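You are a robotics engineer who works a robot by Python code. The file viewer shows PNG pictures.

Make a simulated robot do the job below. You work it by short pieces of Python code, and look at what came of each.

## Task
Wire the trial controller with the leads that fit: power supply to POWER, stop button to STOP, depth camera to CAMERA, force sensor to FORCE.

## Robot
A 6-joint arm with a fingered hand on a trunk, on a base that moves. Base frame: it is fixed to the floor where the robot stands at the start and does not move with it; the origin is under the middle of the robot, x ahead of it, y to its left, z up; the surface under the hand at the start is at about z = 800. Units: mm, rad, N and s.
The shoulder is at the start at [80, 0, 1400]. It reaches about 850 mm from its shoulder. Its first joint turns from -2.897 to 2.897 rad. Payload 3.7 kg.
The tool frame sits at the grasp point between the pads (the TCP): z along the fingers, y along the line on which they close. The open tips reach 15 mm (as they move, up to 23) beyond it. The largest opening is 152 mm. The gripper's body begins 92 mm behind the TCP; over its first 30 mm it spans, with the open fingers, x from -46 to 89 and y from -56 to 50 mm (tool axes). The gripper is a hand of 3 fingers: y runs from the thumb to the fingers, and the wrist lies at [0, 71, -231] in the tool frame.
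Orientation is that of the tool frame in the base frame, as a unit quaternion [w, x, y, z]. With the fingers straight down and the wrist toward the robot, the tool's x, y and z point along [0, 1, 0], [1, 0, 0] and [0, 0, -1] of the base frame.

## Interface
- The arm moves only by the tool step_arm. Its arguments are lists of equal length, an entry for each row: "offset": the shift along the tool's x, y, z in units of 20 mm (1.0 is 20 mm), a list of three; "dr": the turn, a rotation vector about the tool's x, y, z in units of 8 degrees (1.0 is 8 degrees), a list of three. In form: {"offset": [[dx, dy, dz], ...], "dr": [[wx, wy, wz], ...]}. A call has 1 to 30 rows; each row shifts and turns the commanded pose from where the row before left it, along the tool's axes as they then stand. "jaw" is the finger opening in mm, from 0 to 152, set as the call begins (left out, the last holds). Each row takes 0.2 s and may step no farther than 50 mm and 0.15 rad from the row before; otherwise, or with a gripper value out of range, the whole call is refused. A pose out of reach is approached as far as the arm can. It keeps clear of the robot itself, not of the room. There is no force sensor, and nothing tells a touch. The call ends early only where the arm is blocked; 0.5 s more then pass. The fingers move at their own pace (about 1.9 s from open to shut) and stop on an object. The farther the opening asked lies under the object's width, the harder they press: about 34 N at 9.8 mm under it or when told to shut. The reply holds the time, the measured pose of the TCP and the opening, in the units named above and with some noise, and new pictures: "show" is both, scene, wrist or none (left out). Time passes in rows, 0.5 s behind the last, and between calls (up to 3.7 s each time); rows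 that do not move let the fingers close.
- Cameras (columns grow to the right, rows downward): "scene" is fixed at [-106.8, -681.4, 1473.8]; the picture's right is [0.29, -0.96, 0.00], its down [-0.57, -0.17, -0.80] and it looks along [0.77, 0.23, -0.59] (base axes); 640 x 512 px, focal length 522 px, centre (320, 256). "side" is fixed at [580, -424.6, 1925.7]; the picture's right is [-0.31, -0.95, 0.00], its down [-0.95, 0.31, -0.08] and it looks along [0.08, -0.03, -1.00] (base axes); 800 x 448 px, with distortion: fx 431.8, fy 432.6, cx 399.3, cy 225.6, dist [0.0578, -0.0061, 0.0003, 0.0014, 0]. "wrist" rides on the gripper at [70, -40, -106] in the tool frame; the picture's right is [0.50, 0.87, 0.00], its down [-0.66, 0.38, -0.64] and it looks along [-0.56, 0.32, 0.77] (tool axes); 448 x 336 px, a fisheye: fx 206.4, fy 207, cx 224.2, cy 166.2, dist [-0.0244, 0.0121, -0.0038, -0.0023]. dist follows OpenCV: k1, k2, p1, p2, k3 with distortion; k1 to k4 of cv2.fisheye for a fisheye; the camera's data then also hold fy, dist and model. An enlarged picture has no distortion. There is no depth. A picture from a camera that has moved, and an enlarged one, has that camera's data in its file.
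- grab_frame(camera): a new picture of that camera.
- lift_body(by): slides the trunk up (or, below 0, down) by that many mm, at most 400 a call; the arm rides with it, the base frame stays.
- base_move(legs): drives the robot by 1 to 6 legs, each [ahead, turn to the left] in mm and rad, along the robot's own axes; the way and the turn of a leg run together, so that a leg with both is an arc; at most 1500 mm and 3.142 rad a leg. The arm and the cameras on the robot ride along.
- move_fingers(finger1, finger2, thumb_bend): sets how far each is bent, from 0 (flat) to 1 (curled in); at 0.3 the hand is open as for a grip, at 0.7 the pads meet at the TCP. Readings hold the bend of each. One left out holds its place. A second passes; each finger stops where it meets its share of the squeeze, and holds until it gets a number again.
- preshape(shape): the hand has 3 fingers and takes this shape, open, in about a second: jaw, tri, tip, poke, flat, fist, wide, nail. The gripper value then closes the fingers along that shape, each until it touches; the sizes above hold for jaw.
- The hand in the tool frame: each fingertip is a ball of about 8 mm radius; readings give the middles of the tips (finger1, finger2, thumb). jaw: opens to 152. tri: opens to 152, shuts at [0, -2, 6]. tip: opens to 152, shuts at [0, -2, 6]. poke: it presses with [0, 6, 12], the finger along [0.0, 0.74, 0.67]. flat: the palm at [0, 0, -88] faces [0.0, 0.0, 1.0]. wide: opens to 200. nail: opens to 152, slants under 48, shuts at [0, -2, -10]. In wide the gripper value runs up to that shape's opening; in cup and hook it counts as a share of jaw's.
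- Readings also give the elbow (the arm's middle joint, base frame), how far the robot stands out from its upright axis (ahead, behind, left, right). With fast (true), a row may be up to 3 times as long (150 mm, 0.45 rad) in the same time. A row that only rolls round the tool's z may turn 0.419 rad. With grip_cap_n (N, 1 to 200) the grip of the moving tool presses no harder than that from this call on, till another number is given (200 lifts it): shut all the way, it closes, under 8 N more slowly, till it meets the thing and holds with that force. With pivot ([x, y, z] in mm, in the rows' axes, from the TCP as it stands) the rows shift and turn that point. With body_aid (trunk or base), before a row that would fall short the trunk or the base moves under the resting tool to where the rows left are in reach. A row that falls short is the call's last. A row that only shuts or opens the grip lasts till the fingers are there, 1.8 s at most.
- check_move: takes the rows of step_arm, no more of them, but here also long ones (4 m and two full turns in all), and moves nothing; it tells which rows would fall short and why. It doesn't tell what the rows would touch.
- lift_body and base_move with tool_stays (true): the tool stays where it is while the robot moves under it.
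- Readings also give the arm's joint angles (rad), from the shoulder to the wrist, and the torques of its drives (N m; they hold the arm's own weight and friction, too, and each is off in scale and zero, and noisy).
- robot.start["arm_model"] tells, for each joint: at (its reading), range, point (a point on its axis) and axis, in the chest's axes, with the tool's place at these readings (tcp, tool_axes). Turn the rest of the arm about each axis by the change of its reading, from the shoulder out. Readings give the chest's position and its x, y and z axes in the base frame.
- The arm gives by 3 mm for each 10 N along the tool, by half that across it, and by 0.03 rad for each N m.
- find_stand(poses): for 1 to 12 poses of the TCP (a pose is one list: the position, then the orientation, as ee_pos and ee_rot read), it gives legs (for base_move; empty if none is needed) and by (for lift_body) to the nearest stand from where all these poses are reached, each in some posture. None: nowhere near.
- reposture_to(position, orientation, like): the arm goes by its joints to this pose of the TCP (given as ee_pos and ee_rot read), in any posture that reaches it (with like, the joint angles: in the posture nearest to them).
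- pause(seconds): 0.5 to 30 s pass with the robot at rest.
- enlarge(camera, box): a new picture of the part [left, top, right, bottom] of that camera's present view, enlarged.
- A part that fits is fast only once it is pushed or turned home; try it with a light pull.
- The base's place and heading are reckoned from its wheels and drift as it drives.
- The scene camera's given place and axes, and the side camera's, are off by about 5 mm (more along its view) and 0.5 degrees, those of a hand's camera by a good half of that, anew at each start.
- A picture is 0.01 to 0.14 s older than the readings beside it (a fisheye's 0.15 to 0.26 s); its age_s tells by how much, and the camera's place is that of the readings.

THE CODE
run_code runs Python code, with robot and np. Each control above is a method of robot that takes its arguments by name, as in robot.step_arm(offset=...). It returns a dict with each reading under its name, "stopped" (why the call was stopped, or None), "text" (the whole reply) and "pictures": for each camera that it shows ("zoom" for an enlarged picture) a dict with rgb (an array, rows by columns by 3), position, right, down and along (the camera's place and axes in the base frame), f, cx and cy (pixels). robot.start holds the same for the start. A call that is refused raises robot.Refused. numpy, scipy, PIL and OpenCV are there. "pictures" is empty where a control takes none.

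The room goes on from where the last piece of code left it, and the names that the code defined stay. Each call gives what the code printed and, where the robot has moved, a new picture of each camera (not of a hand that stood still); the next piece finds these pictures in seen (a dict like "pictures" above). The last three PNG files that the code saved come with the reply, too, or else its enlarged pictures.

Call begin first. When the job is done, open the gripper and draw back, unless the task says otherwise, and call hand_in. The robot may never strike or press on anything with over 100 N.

Request:
begin()

```text
The code runs in /workdir/runs/start0.
clock: 0.0
ee_pos: [533.1, -274.7, 1040.1]
ee_rot: [0.0, 0.707, 0.707, -0.001]
finger_gap: 151.9
shape: jaw
bend: [0.3, 0.3, 0.3]
fingertips: [[73.6, 41.5, 6.0], [-73.7, 41.8, 5.7], [0.5, -84.0, 6.4]]
joint angles: [0.483, 1.326, 0.0, 0.068, -0.337, -2.011, -0.531]
joint torques: [0.23, 19.5, -0.86, 4.34, -0.4, -0.4, -0.19]
elbow: [383.7, -158.8, 1350.0]
trunk travel left (down, up): [-760.0, 80.0]
robot x, y, heading: [-2.2, 3.2, 0.001]
stands out: [664.0, 268.0, 304.0, 360.0]
chest position: [-0.1, 0.1, 1399.2]
chest axes: [[1.0, 0.0, 0.0], [0.0, 1.0, 0.0001], [0.0, -0.0001, 1.0]]
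at 0 s; pictures: scene, wrist, side
```

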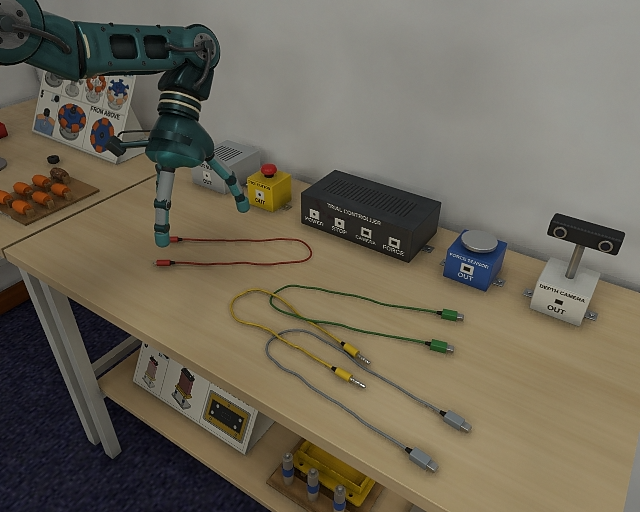

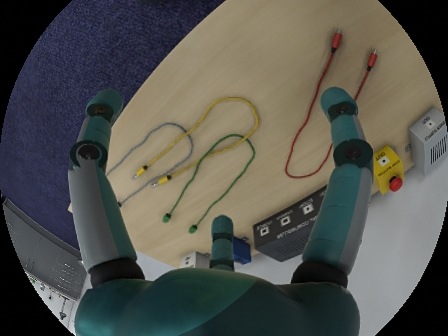

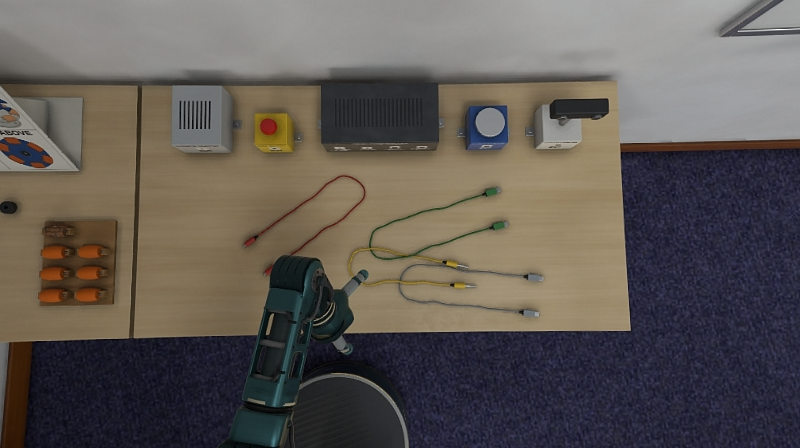

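```python
import json, os
from PIL import Image
print(robot.start.keys())
print(robot.start['arm_model'])
for k,v in robot.start['pictures'].items():
    print(k, {a:b for a,b in v.items() if a!='rgb'}, v['rgb'].shape)
r1=robot.enlarge(camera='scene', box=[290,160,450,280])
r2=robot.enlarge(camera='scene', box=[180,130,310,230])
r3=robot.enlarge(camera='scene', box=[430,200,630,340])
print(r1['pictures']['zoom']['rgb'].shape, {a:b for a,b in r1['pictures']['zoom'].items() if a!='rgb'})
print(r1['text'])
```

```text
dict_keys(['stopped', 'text', 'clock', 'ee_pos', 'ee_rot', 'finger_gap', 'shape', 'bend', 'fingertips', 'joint angles', 'joint torques', 'elbow', 'trunk travel left (down, up)', 'robot x, y, heading', 'stands out', 'chest position', 'chest axes', 'pictures', 'arm_model'])
{'at': [0.48415, 1.32575, 0.0, 0.06824, -0.33685, -2.0101, -0.53075], 'range': [[-2.86234, 2.86234], [-1.15192, 2.16421], [0.0, 0.0], [0.03491, 2.56563], [-2.86234, 2.86234], [-2.00713, 0.95993], [-3.00197, 3.00197]], 'point': [[79.9, 0.2, 98.3], [79.9, 0.1, 0.1], [167.9, -46.1, -24.8], [380.5, -157.9, -48.7], [448.0, -193.4, -97.9], [603.1, -274.9, -129.2], [558.1, -275.0, -182.8]], 'axis': [[0.0, -0.0001, -1.0], [-0.4654, -0.8851, 0.0001], [0.0, 0.0, 0.0], [-0.4654, -0.8851, 0.0001], [0.8713, -0.4582, -0.1758], [-0.3878, -0.8624, 0.3254], [-0.6427, -0.0001, -0.7662]], 'slides': [False, False, False, False, False, False, False], 'tcp': [532.4, -275.0, -359.8], 'tool_axes': [[0.0, 1.0, -0.0002], [1.0, 0.0, 0.0002], [0.0002, -0.0002, -1.0]]}
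scene {'position': array([-106.8, -681.4, 1473.8]), 'right': array([ 0.2878, -0.9577,  0.    ]), 'down': array([-0.5684, -0.1708, -0.8048]), 'along': array([ 0.7707,  0.2316, -0.5936]), 'f': 522.4, 'cx': 320.0, 'cy': 256.0, 'age_s': 0.038} (512, 640, 3)
wrist {'position': array([ 491.6, -205.9, 1145.1]), 'right': array([8.659e-01, 5.002e-01, 4.000e-04]), 'down': array([ 0.3829, -0.6633,  0.643 ]), 'along': array([ 0.3219, -0.5566, -0.7659]), 'f': 206.4, 'cx': 224.2, 'cy': 166.2, 'fy': 207.0, 'dist': array([-0.0244,  0.0121, -0.0038, -0.0023]), 'model': 'fisheye', 'age_s': 0.186} (336, 448, 3)
side {'position': array([ 580. , -424.6, 1925.7]), 'right': array([-0.3111, -0.9504,  0.    ]), 'down': array([-0.9472,  0.3101, -0.0819]), 'along': array([ 0.0778, -0.0255, -0.9966]), 'f': 431.8, 'cx': 399.3, 'cy': 225.6, 'fy': 432.6, 'dist': array([ 0.0578, -0.0061,  0.0003,  0.0014,  0.    ]), 'model': 'radial', 'age_s': 0.028} (448, 800, 3)
(512, 640, 3) {'position': array([-106.8, -681.4, 1473.8]), 'right': array([ 0.2878, -0.9577,  0.    ]), 'down': array([-0.5684, -0.1708, -0.8048]), 'along': array([ 0.7707,  0.2316, -0.5936]), 'f': 2089.8, 'cx': 120.0, 'cy': 400.0, 'age_s': 0.038}
4.00 times; it has an f, cx and cy of its own
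at 0 s; pictures: 002_zoom.png, 003_zoom.png, 004_zoom.png
```

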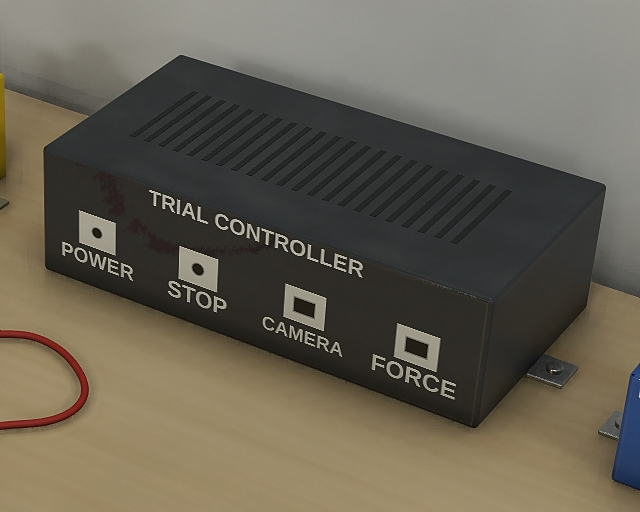

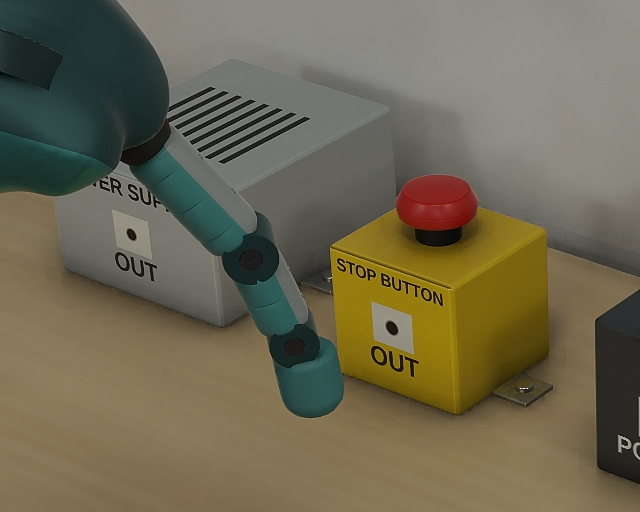

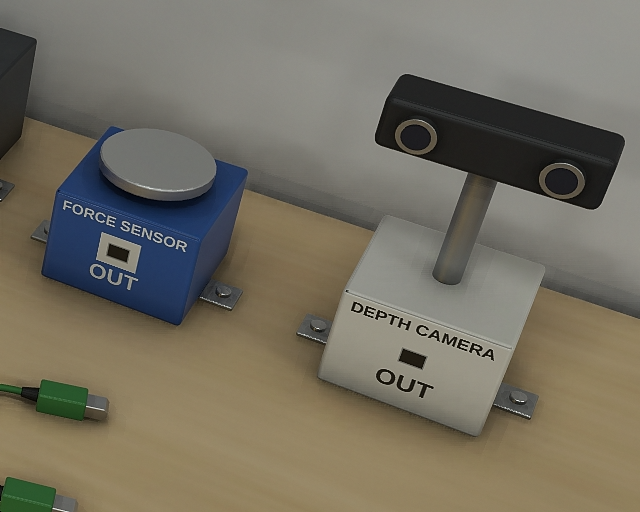

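```python
def save(p,name):
    Image.fromarray(p['rgb'] if isinstance(p,dict) else p).save(name)
Z={}
def zoom(cam,box,name=None):
    p=robot.enlarge(camera=cam, box=[int(b) for b in box])['pictures']['zoom']
    if name: Z[name]=p
    return p
Z['ctl0']=r1['pictures']['zoom'];Z['ps0']=r2['pictures']['zoom'];Z['fs0']=r3['pictures']['zoom']
zoom('scene',[390,290,490,370],'g_s')
zoom('scene',[390,400,490,480],'gr_s')
zoom('scene',[305,325,405,405],'y_s');
```

```text
at 0 s; pictures: 005_zoom.png, 006_zoom.png, 007_zoom.png
```

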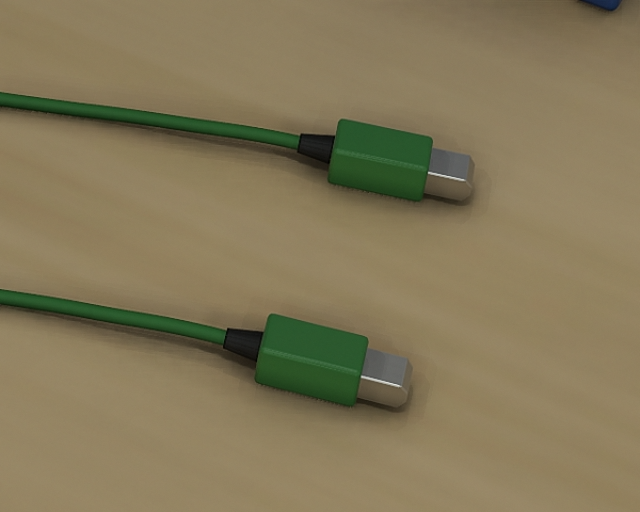

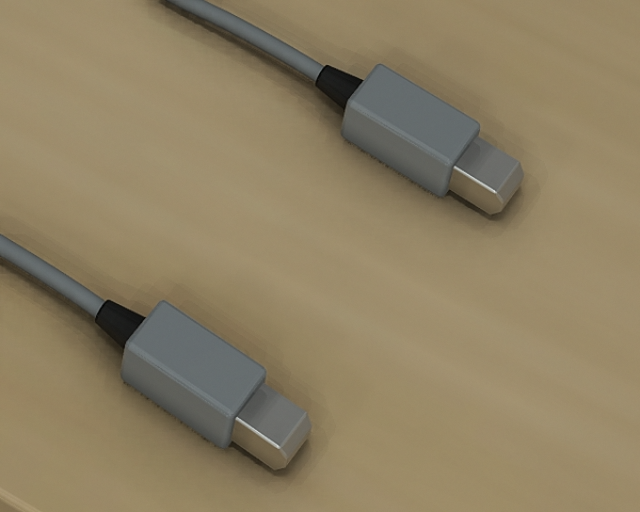

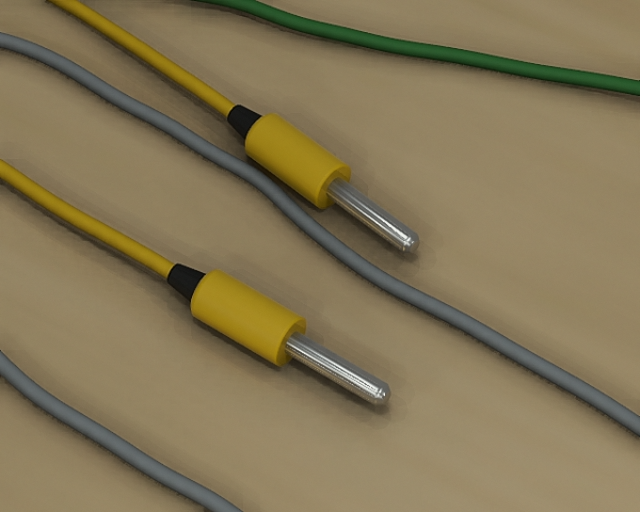

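```python
zoom('scene',[130,210,230,290],'r_s')
zoom('side',[430,175,560,250],'g_t')
zoom('side',[425,250,560,325],'y_t');
```

```text
at 0 s; pictures: 008_zoom.png, 009_zoom.png, 010_zoom.png
```

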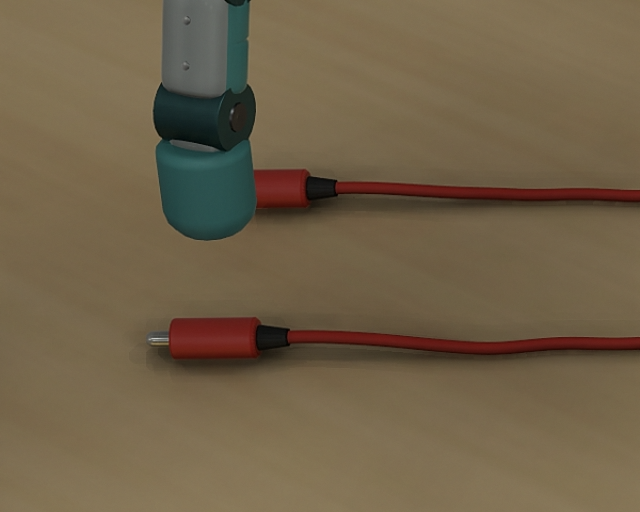

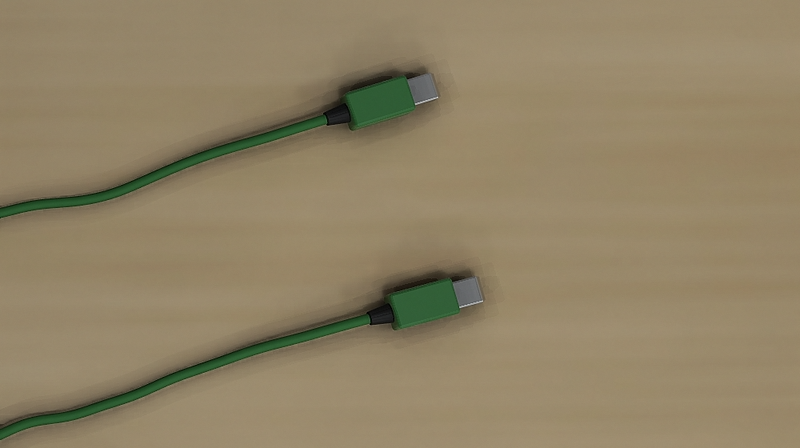

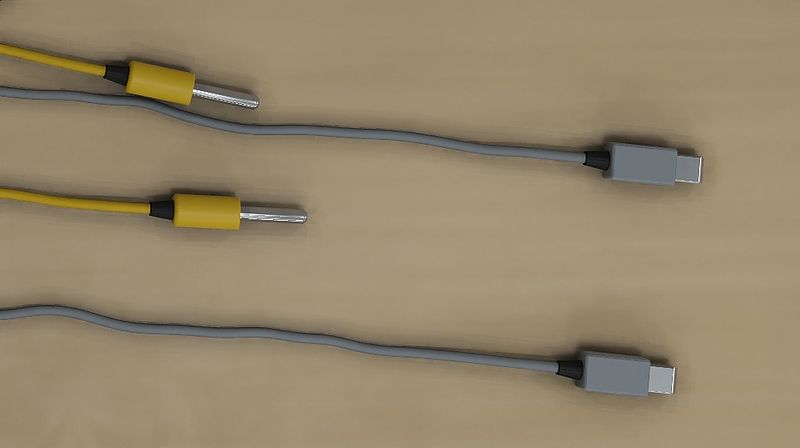

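```python
zoom('scene',[300,195,360,243],'c1')
zoom('scene',[350,212,410,260],'c2')
zoom('side',[310,105,450,184],'c_t');
print(Z['c1']['f'],Z['c_t']['f'])
```

```text
5572.7 2465.4
at 0 s; pictures: 011_zoom.png, 012_zoom.png, 013_zoom.png
```

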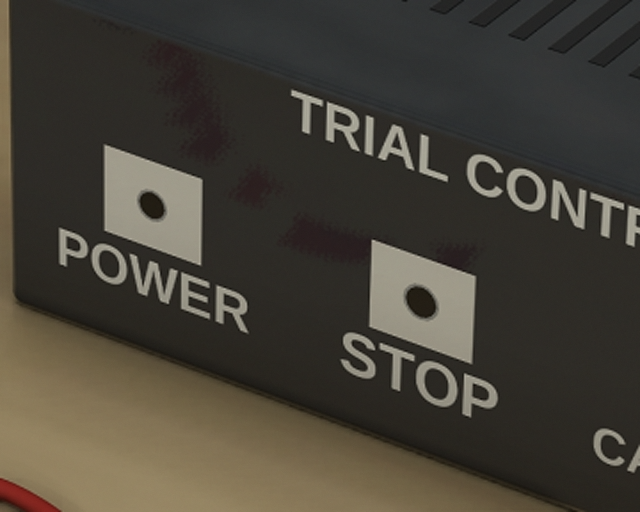

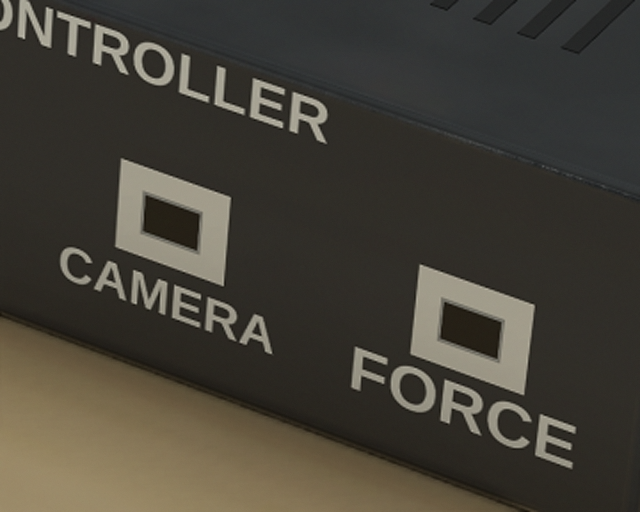

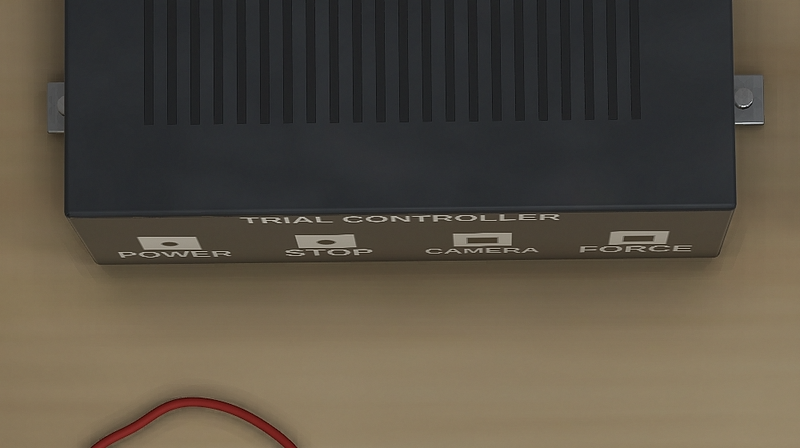

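```python
zoom('scene',[437,245,497,293],'fs1')
zoom('scene',[530,278,590,326],'dc1')
zoom('side',[450,90,620,185],'d_t');
```

```text
at 0 s; pictures: 014_zoom.png, 015_zoom.png, 016_zoom.png
```

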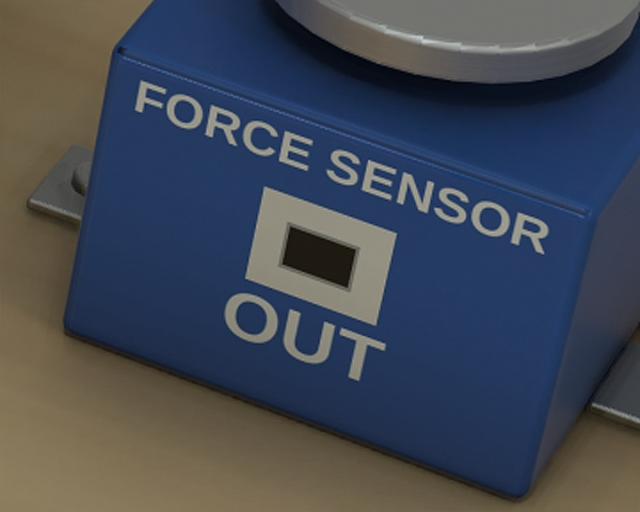

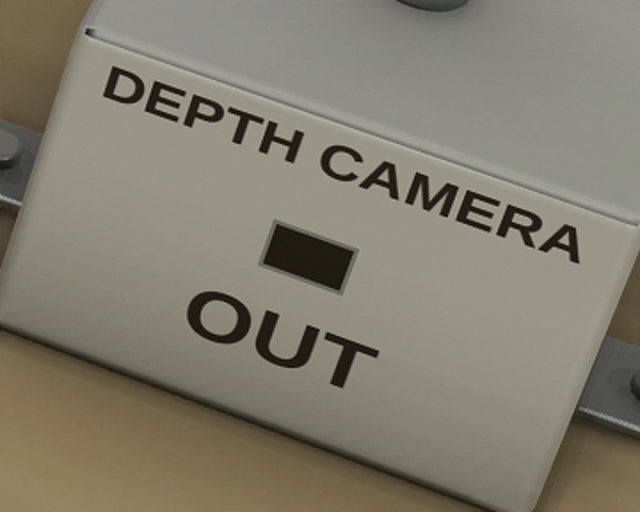

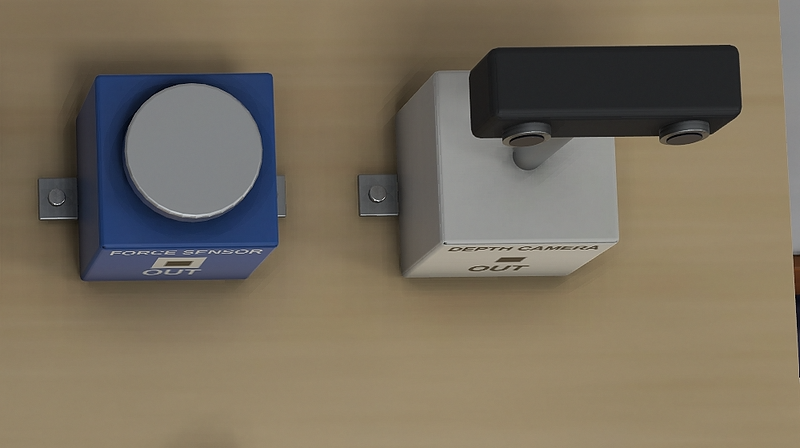

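```python
import cv2
from scipy.spatial.transform import Rotation as Rot
np.set_printoptions(precision=2,suppress=True,linewidth=160)
def camR(p):
    return np.array([p['right'],p['down'],p['along']],float)
def ray(p,u,v):
    fy=p.get('fy',p['f'])
    K=np.array([[p['f'],0,p['cx']],[0,fy,p['cy']],[0,0,1.]])
    pt=np.array([[[u,v]]],float)
    m=p.get('model')
    if m=='fisheye': x,y=cv2.fisheye.undistortPoints(pt,K,np.array(p['dist'],float))[0,0]
    elif m=='radial': x,y=cv2.undistortPoints(pt,K,np.array(p['dist'],float))[0,0]
    else: x,y=(u-p['cx'])/p['f'],(v-p['cy'])/fy
    d=camR(p).T@np.array([x,y,1.]); return np.array(p['position'],float),d/np.linalg.norm(d)
def proj(p,X):
    X=np.atleast_2d(np.array(X,float)); c=(X-p['position'])@camR(p).T
    fy=p.get('fy',p['f']); K=np.array([[p['f'],0,p['cx']],[0,fy,p['cy']],[0,0,1.]])
    m=p.get('model')
    if m=='fisheye': o=cv2.fisheye.projectPoints(c[None],np.zeros(3),np.zeros(3),K,np.array(p['dist'],float))[0][0]
    elif m=='radial': o=cv2.projectPoints(c,np.zeros(3),np.zeros(3),K,np.array(p['dist'],float))[0][:,0]
    else: o=np.c_[c[:,0]/c[:,2]*p['f']+p['cx'],c[:,1]/c[:,2]*fy+p['cy']]
    return o[0] if len(o)==1 else o
def onz(p,u,v,z):
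    o,d=ray(p,u,v); return o+d*(z-o[2])/d[2]
def tri(*obs):
    A=np.zeros((3,3));b=np.zeros(3);rs=[]
    for p,u,v in obs:
        o,d=ray(p,u,v);M=np.eye(3)-np.outer(d,d);A+=M;b+=M@o;rs.append((o,M))
    X=np.linalg.solve(A,b); return X,np.array([np.linalg.norm(M@(X-o)) for o,M in rs])
print('POWER',tri((Z['c1'],152,205),(Z['c_t'],169,243)))
print('STOP',tri((Z['c1'],421,302),(Z['c_t'],326,242)))
print('CAM',tri((Z['c2'],172,222),(Z['c_t'],482,240)))
print('FORCE',tri((Z['c2'],472,330),(Z['c_t'],639,238)))
print('FS',tri((Z['fs1'],320,257),(Z['d_t'],177,263)))
print('DC',tri((Z['dc1'],308,257),(Z['d_t'],510,259)))
print('ctl corners', tri((Z['ctl0'],45,268),(Z['c_t'],97,264)),tri((Z['ctl0'],476,427),(Z['c_t'],718,257)),tri((Z['ctl0'],45,148),(Z['c_t'],66,214)),tri((Z['ctl0'],491,302),(Z['c_t'],736,208)))
print('green tips',tri((Z['g_s'],470,170),(Z['g_t'],434,86)),tri((Z['g_s'],408,373),(Z['g_t'],481,289)))
print('yellow tips',tri((Z['y_s'],415,244),(Z['y_t'],259,102)),tri((Z['y_s'],388,394),(Z['y_t'],307,216)))
print('grey tips',tri((Z['gr_s'],511,177),(Z['y_t'],700,169)),tri((Z['gr_s'],296,428),(Z['y_t'],673,381)))
zoom('side',[335,170,565,330],'leads')
zoom('side',[225,160,385,290],'red_t')
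zoom('side',[160,80,320,170],'ps_t');
```

```text
POWER (array([ 907.79, -365.05,  814.06]), array([2.75, 2.75]))
STOP (array([ 885.57, -433.48,  814.81]), array([2.95, 2.95]))
CAM (array([ 864.09, -501.66,  815.31]), array([3.03, 3.03]))
FORCE (array([ 842.44, -570.  ,  815.78]), array([3.33, 3.33]))
FS (array([ 792.36, -729.69,  816.14]), array([3.25, 3.25]))
DC (array([ 737.27, -904.03,  817.28]), array([3.8, 3.8]))
ctl corners (array([ 920.44, -327.37,  774.34]), array([2.84, 2.84])) (array([ 831.25, -607.97,  777.56]), array([3.16, 3.16])) (array([ 921.37, -328.43,  858.43]), array([2.34, 2.34])) (array([ 831.15, -608.24,  860.72]), array([3.89, 3.89]))
green tips (array([ 676.46, -735.16,  788.63]), array([2.85, 2.85])) (array([ 584.55, -724.56,  791.29]), array([2.67, 2.67]))
yellow tips (array([ 509.17, -588.94,  789.38]), array([2.63, 2.63])) (array([ 456.04, -593.  ,  790.66]), array([2.24, 2.24]))
grey tips (array([ 422.6 , -762.  ,  793.24]), array([1.96, 1.96])) (array([ 340.89, -720.13,  795.35]), array([1.53, 1.53]))
at 0 s; pictures: 017_zoom.png, 018_zoom.png, 019_zoom.png
```

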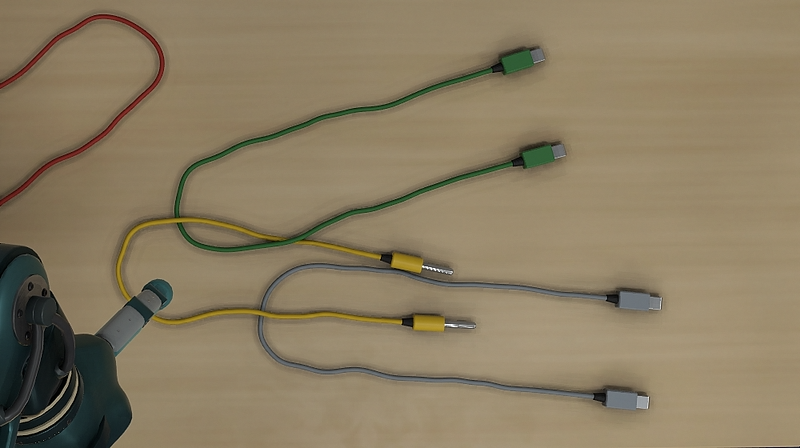

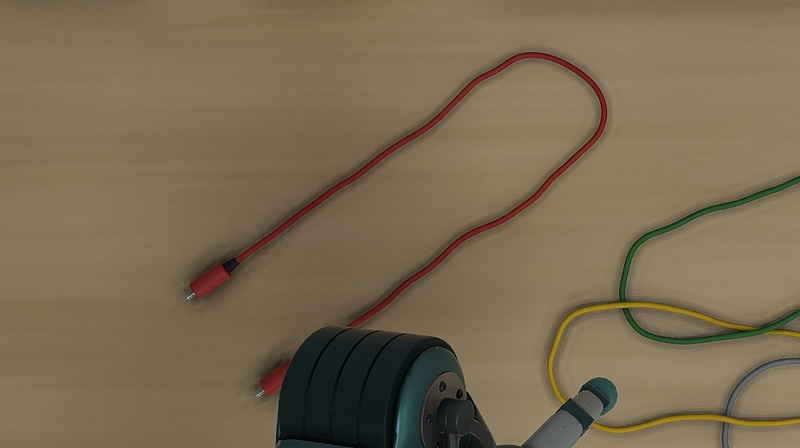

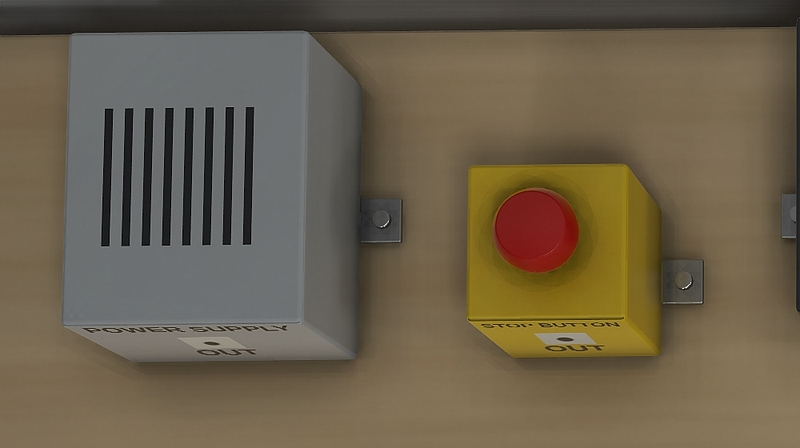

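```python
zoom('side',[340,225,460,300],'cross_t')
zoom('scene',[225,275,355,375],'cross_s')
print('PS',tri((Z['ps0'],131,235),(Z['ps_t'],214,343)))
print('SB',tri((Z['ps0'],392,328),(Z['ps_t'],566,339)))
def plen(p,pts,z=785):
    P=np.array([onz(p,u,v,z) for u,v in pts]); return np.linalg.norm(np.diff(P,axis=0),axis=1).sum()
print('green',plen(Z['leads'],[(495,69),(440,86),(385,106),(330,115),(280,134),(230,150),(190,168),(178,200),(180,228),(200,246),(240,249),(290,241),(350,213),(390,203),(440,184),(515,162)]))
print('grey',plen(Z['leads'],[(608,298),(550,294),(500,286),(450,284),(410,272),(350,267),(305,266),(275,282),(261,315),(265,348),(290,366),(325,372),(360,369),(400,378),(470,381),(530,391),(595,397)]))
print('yellow',plen(Z['leads'],[(383,258),(320,244),(270,236),(220,224),(178,219),(140,226),(122,250),(120,280),(135,305),(165,321),(200,316),(240,311),(290,316),(340,315),(403,322)]))
print('red',plen(Z['red_t'],[(236,261),(330,190),(430,125),(480,78),(530,54),(575,70),(603,105),(590,145),(530,200),(470,234),(420,275),(350,325),(298,360)]))
def d(p,a,b,z): return np.linalg.norm(onz(p,*a,z)-onz(p,*b,z))
for nm,box in [('g1',[475,180,510,200]),('gr1',[515,268,550,288])]:
    zoom('side',box,nm)
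ims=[Image.fromarray(Z[n]['rgb']) for n in ['g1','gr1']]
W=Image.new('RGB',(800,896));W.paste(ims[0],(0,0));W.paste(ims[1],(0,448));save(Z['cross_t'],'a.png');save(Z['cross_s'],'b.png');W.save('c.png')
```

```text
PS (array([1014.35,  -27.73,  811.8 ]), array([2.27, 2.27]))
SB (array([ 958.35, -204.17,  813.31]), array([2.43, 2.43]))
green 698.1166216764578
grey 694.4127596904486
yellow 569.4044397938393
red 657.4730384826793
at 0 s; pictures: a.png, b.png, c.png
```

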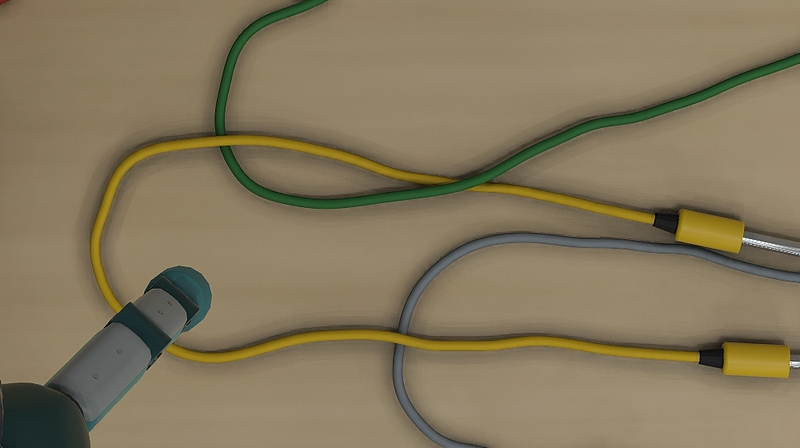

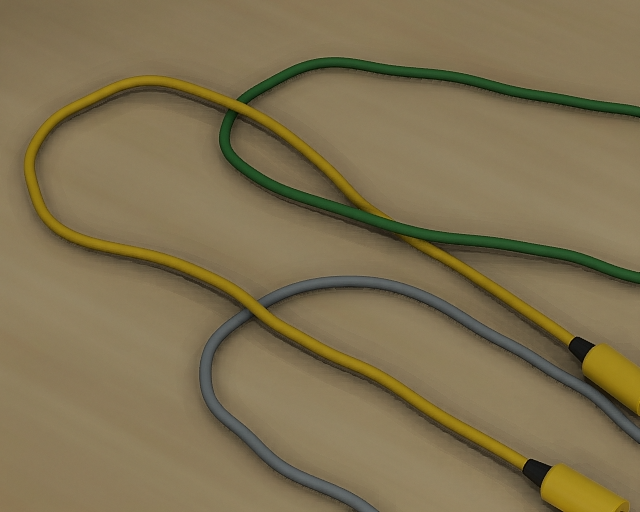

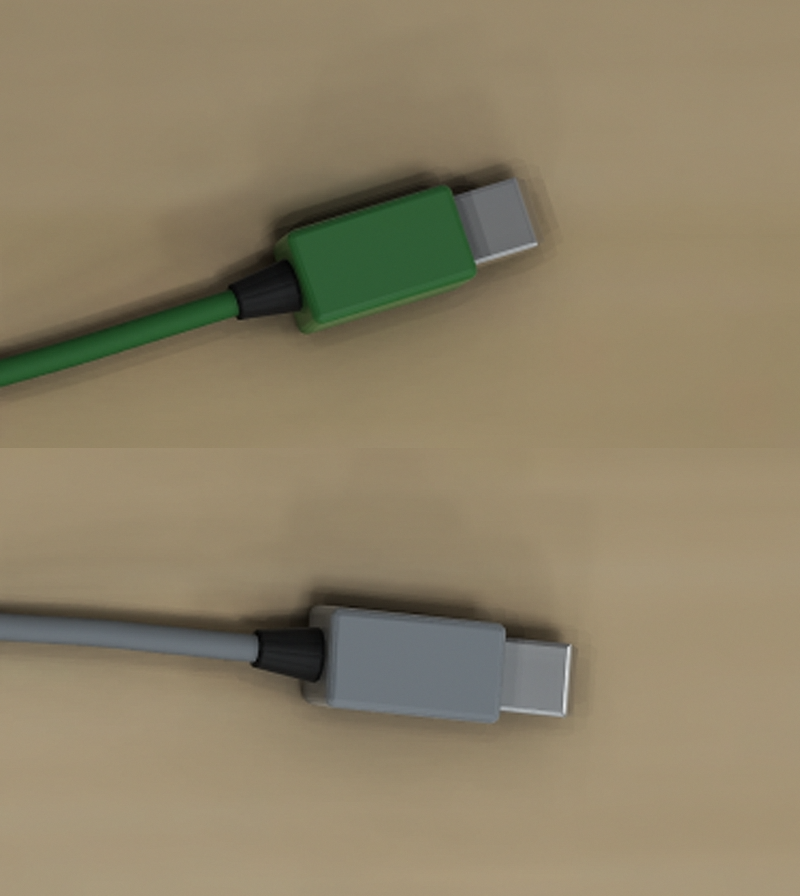

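```python
for b in [0.4,0.5,0.55,0.6,0.65,0.7]:
    r=robot.move_fingers(finger1=b,finger2=b,thumb_bend=b)
    print(b,r['bend'],r['fingertips'],r['finger_gap'])
    if b==0.6:
        zoom('scene',[110,90,290,270],'h6')
zoom('scene',[110,90,290,270],'h7')
print(r['text'])
```

```text
0.4 [0.4, 0.4, 0.38] [[57.4, 33.7, 6.8], [-56.7, 32.9, 6.4], [0.8, -66.4, 7.1]] 99.5
0.5 [0.5, 0.5, 0.5] [[40.8, 22.9, 6.8], [-41.0, 23.7, 6.8], [-0.6, -45.6, 6.1]] 65.9
0.55 [0.55, 0.55, 0.55] [[32.9, 17.9, 6.1], [-31.9, 18.6, 6.5], [0.7, -36.4, 5.7]] 49.0
0.6 [0.6, 0.6, 0.6] [[23.7, 14.3, 5.4], [-23.6, 13.9, 6.4], [-0.2, -26.4, 5.7]] 32.9
0.65 [0.65, 0.65, 0.65] [[15.5, 9.2, 5.7], [-16.8, 8.8, 6.4], [0.0, -17.8, 6.6]] 16.3
0.7 [0.69, 0.69, 0.7] [[7.4, 4.6, 7.2], [-8.0, 5.3, 7.1], [-0.4, -8.9, 6.7]] 0.5
clock: 5.7
ee_pos: [533.1, -274.7, 1040.1]
ee_rot: [0.0, 0.707, 0.707, -0.001]
finger_gap: 0.5
shape: fingers
bend: [0.69, 0.69, 0.7]
fingertips: [[7.4, 4.6, 7.2], [-8.0, 5.3, 7.1], [-0.4, -8.9, 6.7]]
joint angles: [0.483, 1.326, 0.0, 0.068, -0.337, -2.011, -0.531]
joint torques: [0.3, 19.86, -0.39, 4.41, -0.46, -0.43, -0.21]
elbow: [383.7, -158.8, 1350.0]
trunk travel left (down, up): [-760.0, 80.0]
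robot x, y, heading: [-2.2, 3.2, 0.001]
stands out: [664.0, 268.0, 304.0, 328.0]
chest position: [-0.1, 0.1, 1399.2]
chest axes: [[1.0, 0.0, -0.0001], [0.0, 1.0, 0.0001], [0.0001, -0.0001, 1.0]]
at 6 s; pictures: scene, wrist, side, 028_zoom.png, 031_zoom.png
```

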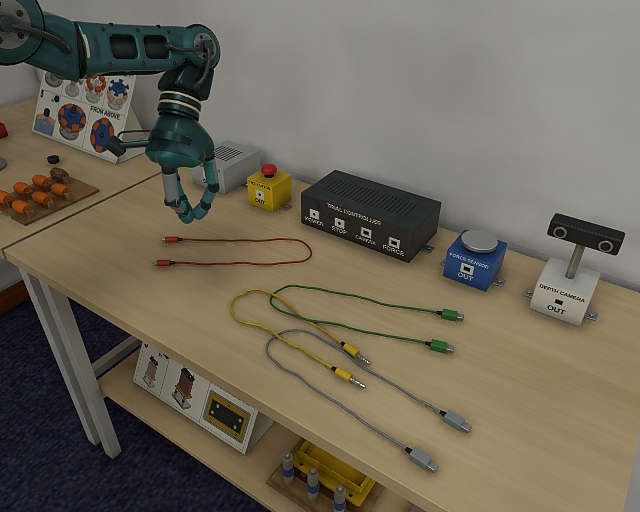

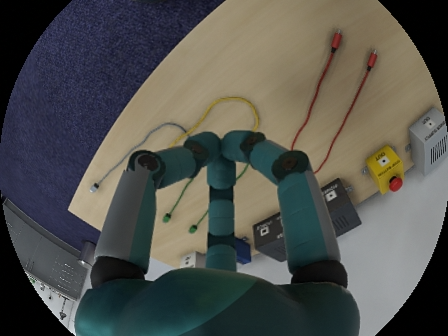

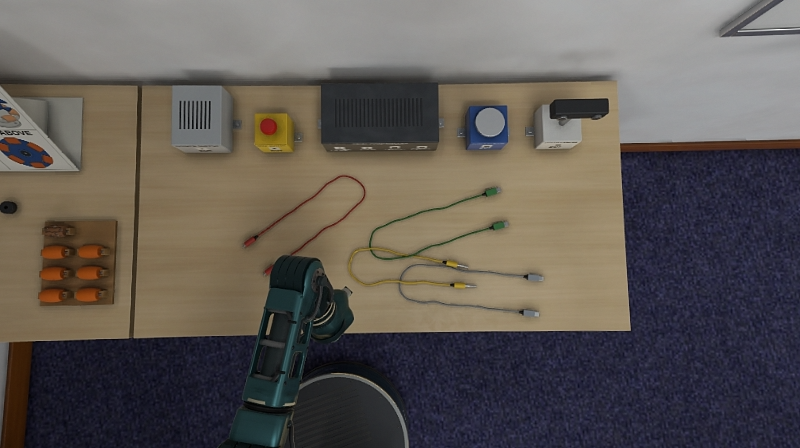

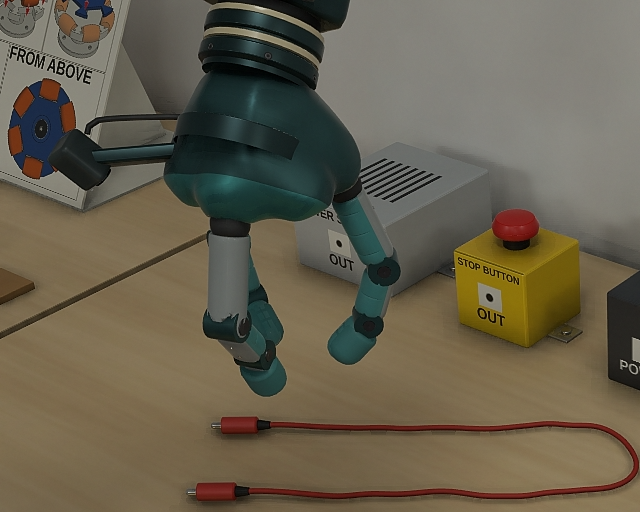

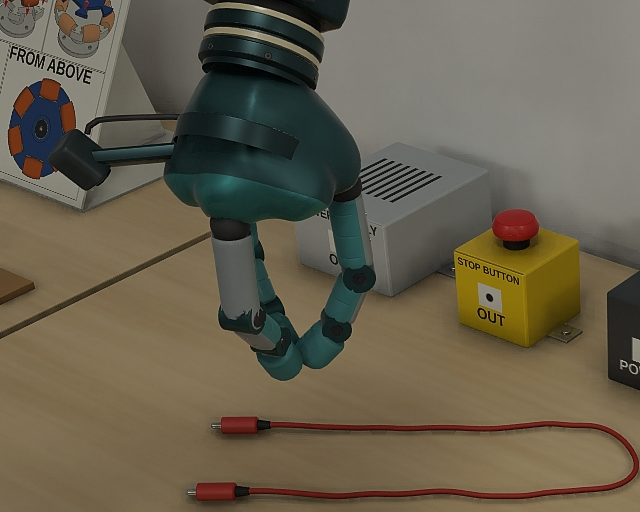

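```python
def hold(n=1,**k):
    return robot.step_arm(offset=[[0,0,0]]*n,dr=[[0,0,0]]*n,**k)
ims=[]
for sh in ['jaw','tip','nail']:
    r=robot.preshape(shape=sh); print(sh,r['fingertips'],r['bend'])
    for j in [45,30,18,0]:
        r=hold(1,jaw=j); print('  ',j,r['fingertips'],r['bend'],r['finger_gap'])
        if j==18:
            a=zoom('scene',[140,150,240,230]); b=robot.grab_frame(camera='wrist')['pictures']['wrist']
            W=Image.new('RGB',(640+448,512));W.paste(Image.fromarray(a['rgb']),(0,0));W.paste(Image.fromarray(b['rgb']),(640,0));W.save(f'sh_{sh}.png')
```

```text
jaw [[34.0, 19.7, 6.1], [-33.8, 19.8, 6.4], [-0.8, -36.7, 6.0]] [0.54, 0.54, 0.55]
   45 [[25.7, 15.1, 6.3], [-26.0, 15.1, 5.8], [-0.1, -28.5, 6.3]] [0.59, 0.59, 0.59] 43.6
   30 [[18.9, 10.9, 5.5], [-19.2, 10.5, 6.5], [-0.6, -21.7, 5.6]] [0.63, 0.63, 0.62] 29.7
   18 [[13.7, 8.0, 5.5], [-14.6, 7.6, 5.9], [-0.2, -16.0, 6.5]] [0.66, 0.66, 0.65] 16.8
   0 [[4.8, 2.7, 5.1], [-5.5, 3.3, 5.7], [0.2, -6.7, 4.9]] [0.71, 0.71, 0.71] 0.0
tip [[68.0, 38.6, 7.4], [-67.8, 38.7, 7.8], [0.1, -78.6, 9.4]] [0.33, 0.33, 0.33]
   45 [[25.8, 14.6, 6.0], [-25.2, 14.8, 6.0], [0.5, -31.0, 5.7]] [0.58, 0.58, 0.58] 44.5
   30 [[17.7, 11.0, 4.8], [-18.0, 11.0, 4.7], [-0.7, -21.6, 5.0]] [0.64, 0.64, 0.62] 30.9
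   18 [[14.4, 7.6, 6.1], [-15.1, 7.6, 5.6], [-0.9, -17.0, 6.3]] [0.66, 0.66, 0.65] 18.4
   0 [[5.1, 2.9, 6.5], [-5.1, 3.4, 6.8], [0.0, -5.9, 6.0]] [0.71, 0.71, 0.7] 0.2
nail [[66.3, 37.3, 8.9], [-66.1, 38.3, 9.3], [0.0, -81.3, 7.2]] [0.34, 0.34, 0.33]
   45 [[26.1, 15.4, -10.3], [-25.9, 14.8, -9.2], [0.6, -31.8, -7.8]] [0.63, 0.63, 0.49] 46.0
   30 [[18.5, 10.9, -11.0], [-18.5, 10.8, -11.6], [0.1, -23.0, -10.6]] [0.69, 0.69, 0.54] 29.3
   18 [[13.7, 8.1, -10.3], [-14.4, 7.6, -9.8], [0.2, -16.7, -10.0]] [0.72, 0.72, 0.57] 17.1
   0 [[5.7, 3.1, -10.0], [-5.4, 3.0, -9.9], [0.1, -5.3, -10.2]] [0.76, 0.76, 0.89] 0.0
at 25 s; pictures: scene, wrist, side, sh_jaw.png, sh_tip.png, sh_nail.png
```

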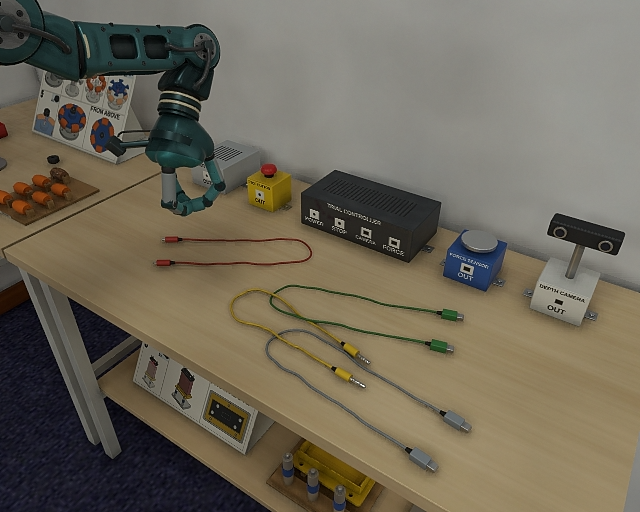

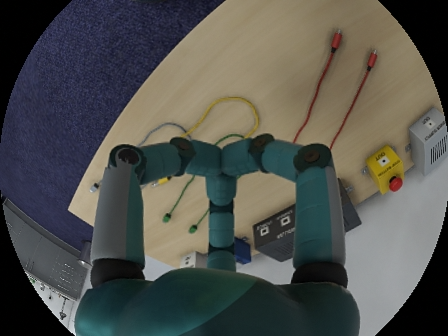

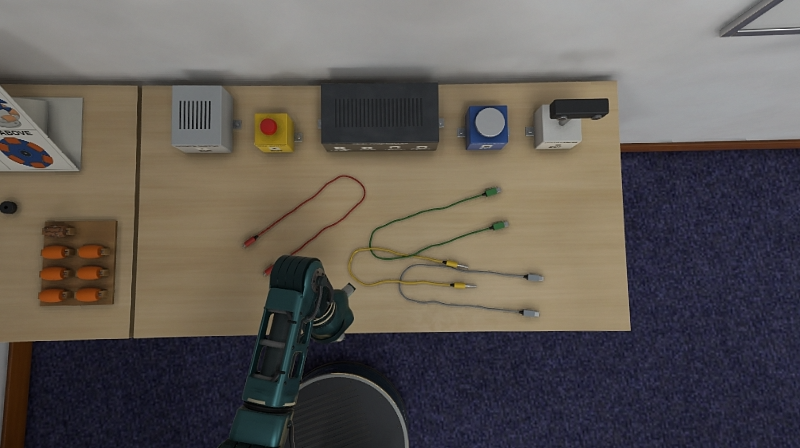

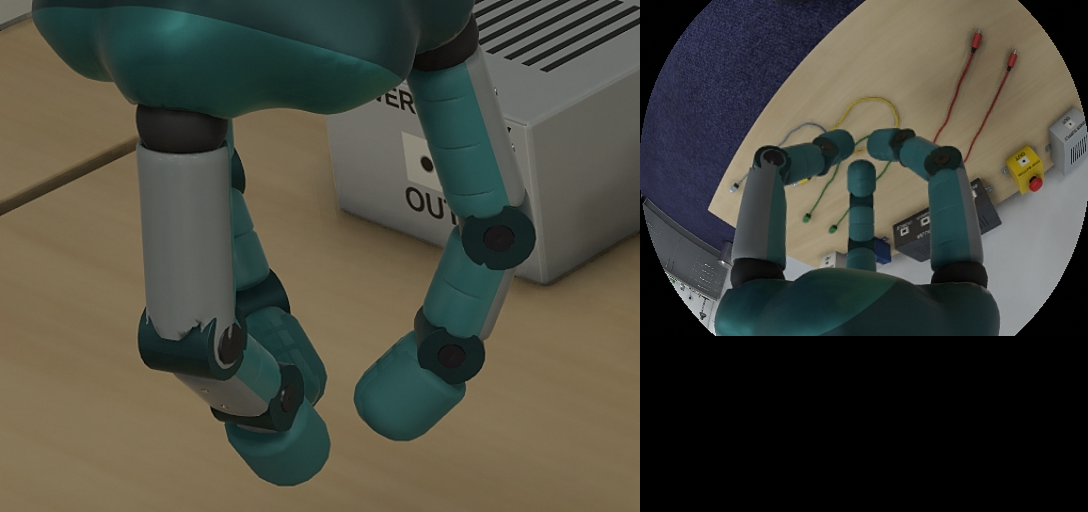

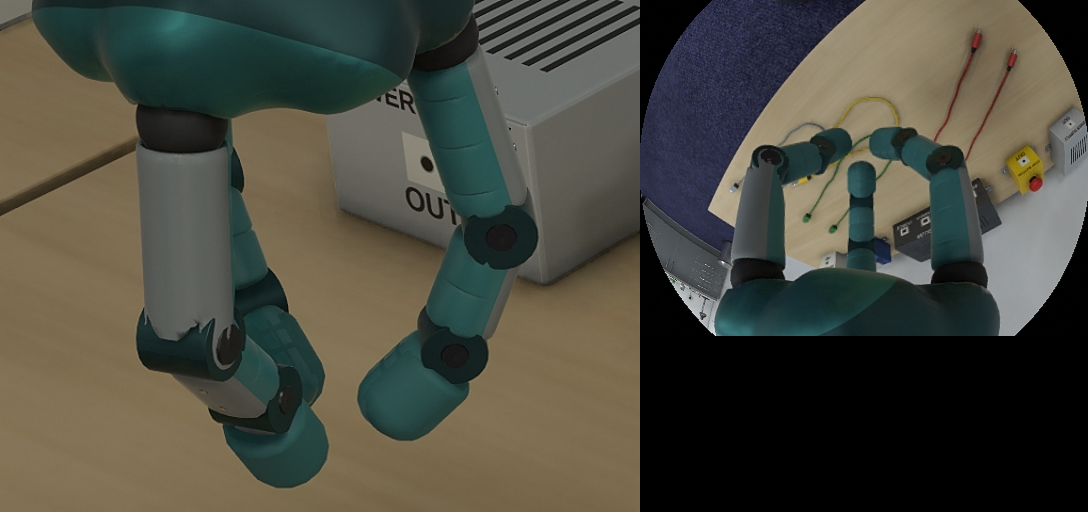

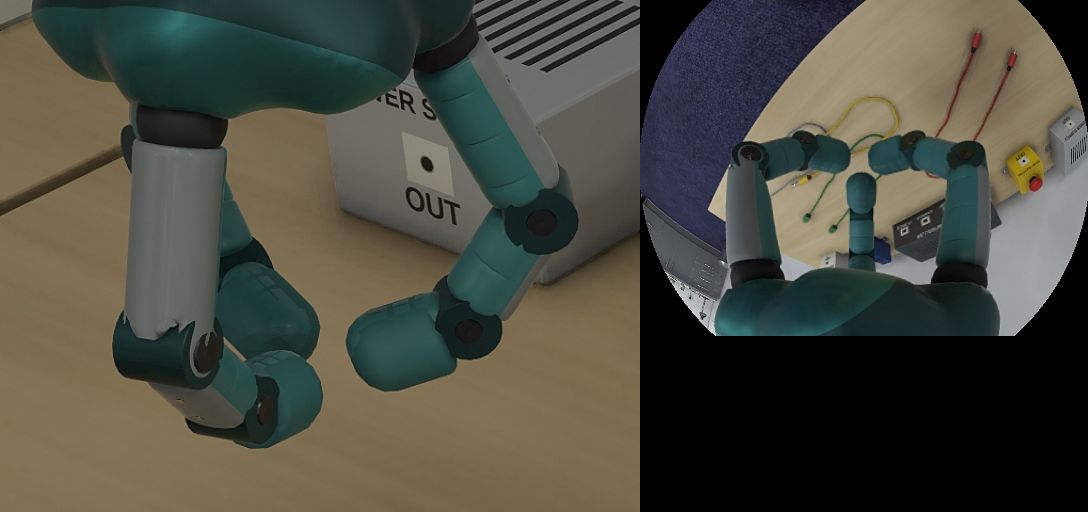

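```python
r=robot.preshape(shape='jaw'); r=hold(1,jaw=90)
for b in [0.7,0.75,0.8,0.85,0.9,1.0]:
    r=robot.move_fingers(finger1=b,finger2=0.5,thumb_bend=0.5)
    print(b,r['bend'],r['fingertips'],r['finger_gap'])
for b in [0.6,0.64]:
    r=robot.move_fingers(finger2=b,thumb_bend=b)
    print(b,r['bend'],r['fingertips'],r['finger_gap'])
zoom('scene',[130,140,250,236]);
AM=robot.start['arm_model']
JI=[0,1,3,4,5,6]
Q0=np.array(AM['at'])[JI]; QR=np.array(AM['range'])[JI]; PP=np.array(AM['point'])[JI]; AX=np.array(AM['axis'])[JI]; AX/=np.linalg.norm(AX,axis=1)[:,None]
TCP0=np.array(AM['tcp']); TR0=np.array(AM['tool_axes']).T
def rodr(a,t):
    K=np.array([[0,-a[2],a[1]],[a[2],0,-a[0]],[-a[1],a[0],0]]); return np.eye(3)+np.sin(t)*K+(1-np.cos(t))*K@K
def fk(q,full=False):
    R=np.eye(3);t=np.zeros(3);pts=[];axs=[]
    for i in range(6):
        pts.append(R@PP[i]+t);axs.append(R@AX[i])
        Ri=rodr(AX[i],q[i]-Q0[i]); t=R@(PP[i]-Ri@PP[i])+t; R=R@Ri
    if full: return R@TCP0+t,R@TR0,np.array(pts),np.array(axs)
    return R@TCP0+t,R@TR0
print(fk(np.zeros(6),True))
S=robot.start['pictures']
for uv in [(140,338),(400,333),(630,330),(617,82),(140,86)]: print(uv,onz(S['side'],*uv,778))
```

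```text
0.7 [0.68, 0.5, 0.5] [[9.2, 5.2, 7.3], [-39.7, 23.1, 6.6], [0.4, -45.0, 5.6]] 37.4
0.75 [0.75, 0.5, 0.5] [[0.2, 0.0, -0.8], [-39.7, 23.1, 6.6], [0.4, -45.0, 5.6]] 32.0
0.8 [0.8, 0.5, 0.5] [[-6.8, -3.7, -9.7], [-39.7, 23.1, 6.6], [0.4, -45.0, 5.6]] 30.5
0.85 [0.85, 0.5, 0.5] [[-12.0, -6.2, -16.7], [-39.7, 23.1, 6.6], [0.4, -45.0, 5.6]] 32.8
0.9 [0.9, 0.5, 0.37] [[-15.7, -9.3, -27.0], [-39.7, 23.1, 6.6], [0.0, -39.3, 2.8]] 31.2
1.0 [1.0, 0.5, 0.41] [[-18.8, -11.0, -46.8], [-39.7, 23.1, 6.6], [0.6, -36.0, -0.3]] 41.4
0.6 [1.0, 0.6, 0.61] [[-18.8, -11.0, -46.8], [-23.9, 13.1, 5.9], [-0.3, -19.5, -0.7]] 35.2
0.64 [1.0, 0.64, 0.65] [[-18.8, -11.0, -46.8], [-16.8, 10.1, 6.1], [0.2, -13.3, 0.6]] 36.0
(array([ 174.08,    0.06, -825.  ]), array([[ 0.  ,  0.77,  0.64],
       [ 1.  ,  0.  , -0.  ],
       [-0.  ,  0.64, -0.77]]), array([[  79.9 ,    0.2 ,   98.3 ],
       [  79.94,    0.11,    0.1 ],
       [ 114.97,    0.13, -341.19],
       [  79.95,    0.12, -424.92],
       [  79.96,    0.15, -602.9 ],
       [  79.99,    0.05, -672.89]]), array([[ 0., -0., -1.],
       [ 0., -1.,  0.],
       [ 0., -1.,  0.],
       [ 0., -0., -1.],
       [-0., -1.,  0.],
       [ 0., -0., -1.]]))
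(140, 338) [602.6  266.61 778.  ]
(400, 333) [ 402.85 -368.45  778.  ]
(630, 330) [ 230.91 -932.43  778.  ]
(617, 82) [  855.03 -1129.11   778.  ]
(140, 86) [1241.69   89.99  778.  ]
at 36 s; pictures: scene, wrist, side, 065_zoom.png
```

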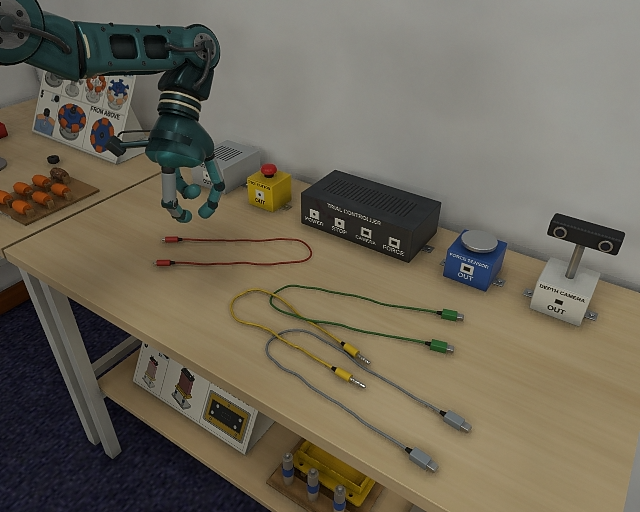

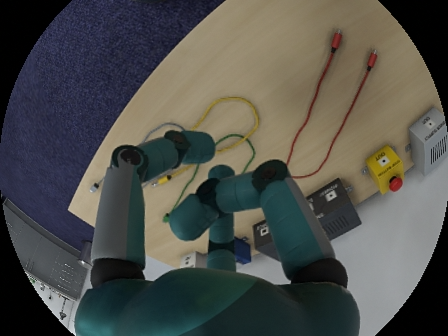

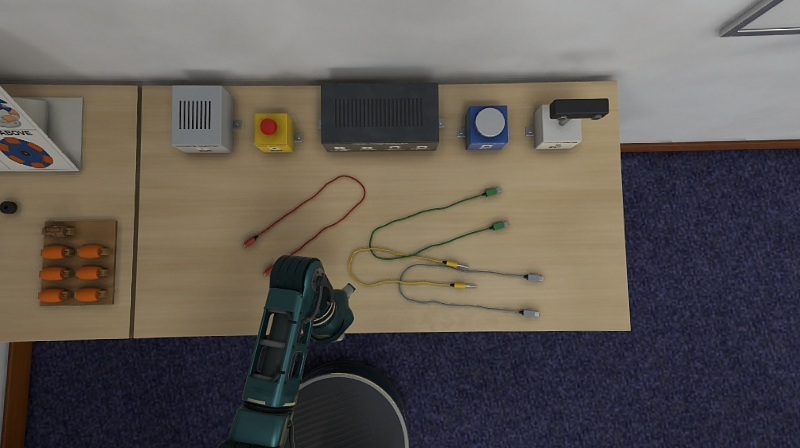

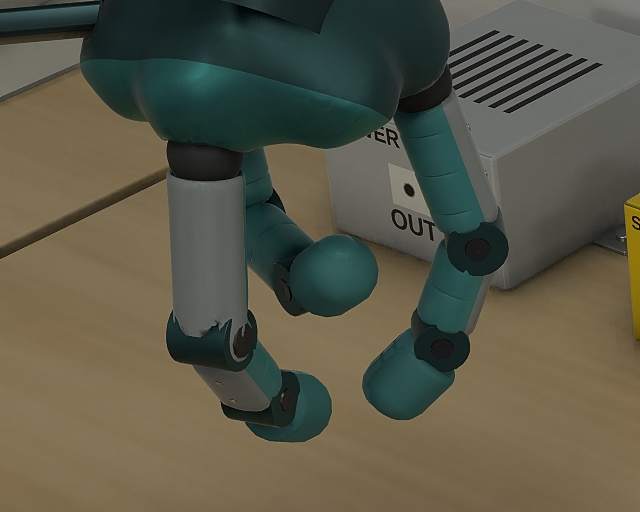

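```python
for f1 in [0.85,0.87,0.8]:
    r=robot.move_fingers(finger1=f1,finger2=0.5,thumb_bend=0.5); print(r['bend'],r['fingertips'])
    r=robot.move_fingers(finger2=0.64,thumb_bend=0.64); print(r['bend'],r['fingertips'])
r=robot.move_fingers(finger1=0.85,finger2=0.5,thumb_bend=0.5)
a=zoom('side',[250,320,470,448],'base')
b=zoom('scene',[0,240,340,512],'shelf')
```

```text
[0.85, 0.5, 0.39] [[-11.9, -7.9, -18.0], [-40.5, 22.7, 6.7], [0.5, -37.0, 0.9]]
[0.85, 0.64, 0.65] [[-11.9, -7.9, -18.0], [-16.7, 9.7, 5.2], [-0.1, -12.9, 1.2]]
[0.87, 0.5, 0.4] [[-14.1, -8.4, -22.2], [-40.1, 23.1, 5.5], [0.0, -37.2, 1.4]]
[0.87, 0.64, 0.65] [[-14.1, -8.4, -22.2], [-18.2, 9.8, 6.4], [-0.2, -13.1, 0.3]]
[0.8, 0.5, 0.5] [[-8.0, -3.5, -9.0], [-39.9, 23.7, 6.0], [0.1, -43.7, 6.5]]
[0.8, 0.64, 0.64] [[-8.0, -3.5, -9.0], [-16.3, 10.1, 6.4], [0.1, -20.3, 6.4]]
at 44 s; pictures: scene, wrist, side, 074_zoom.png, 075_zoom.png
```

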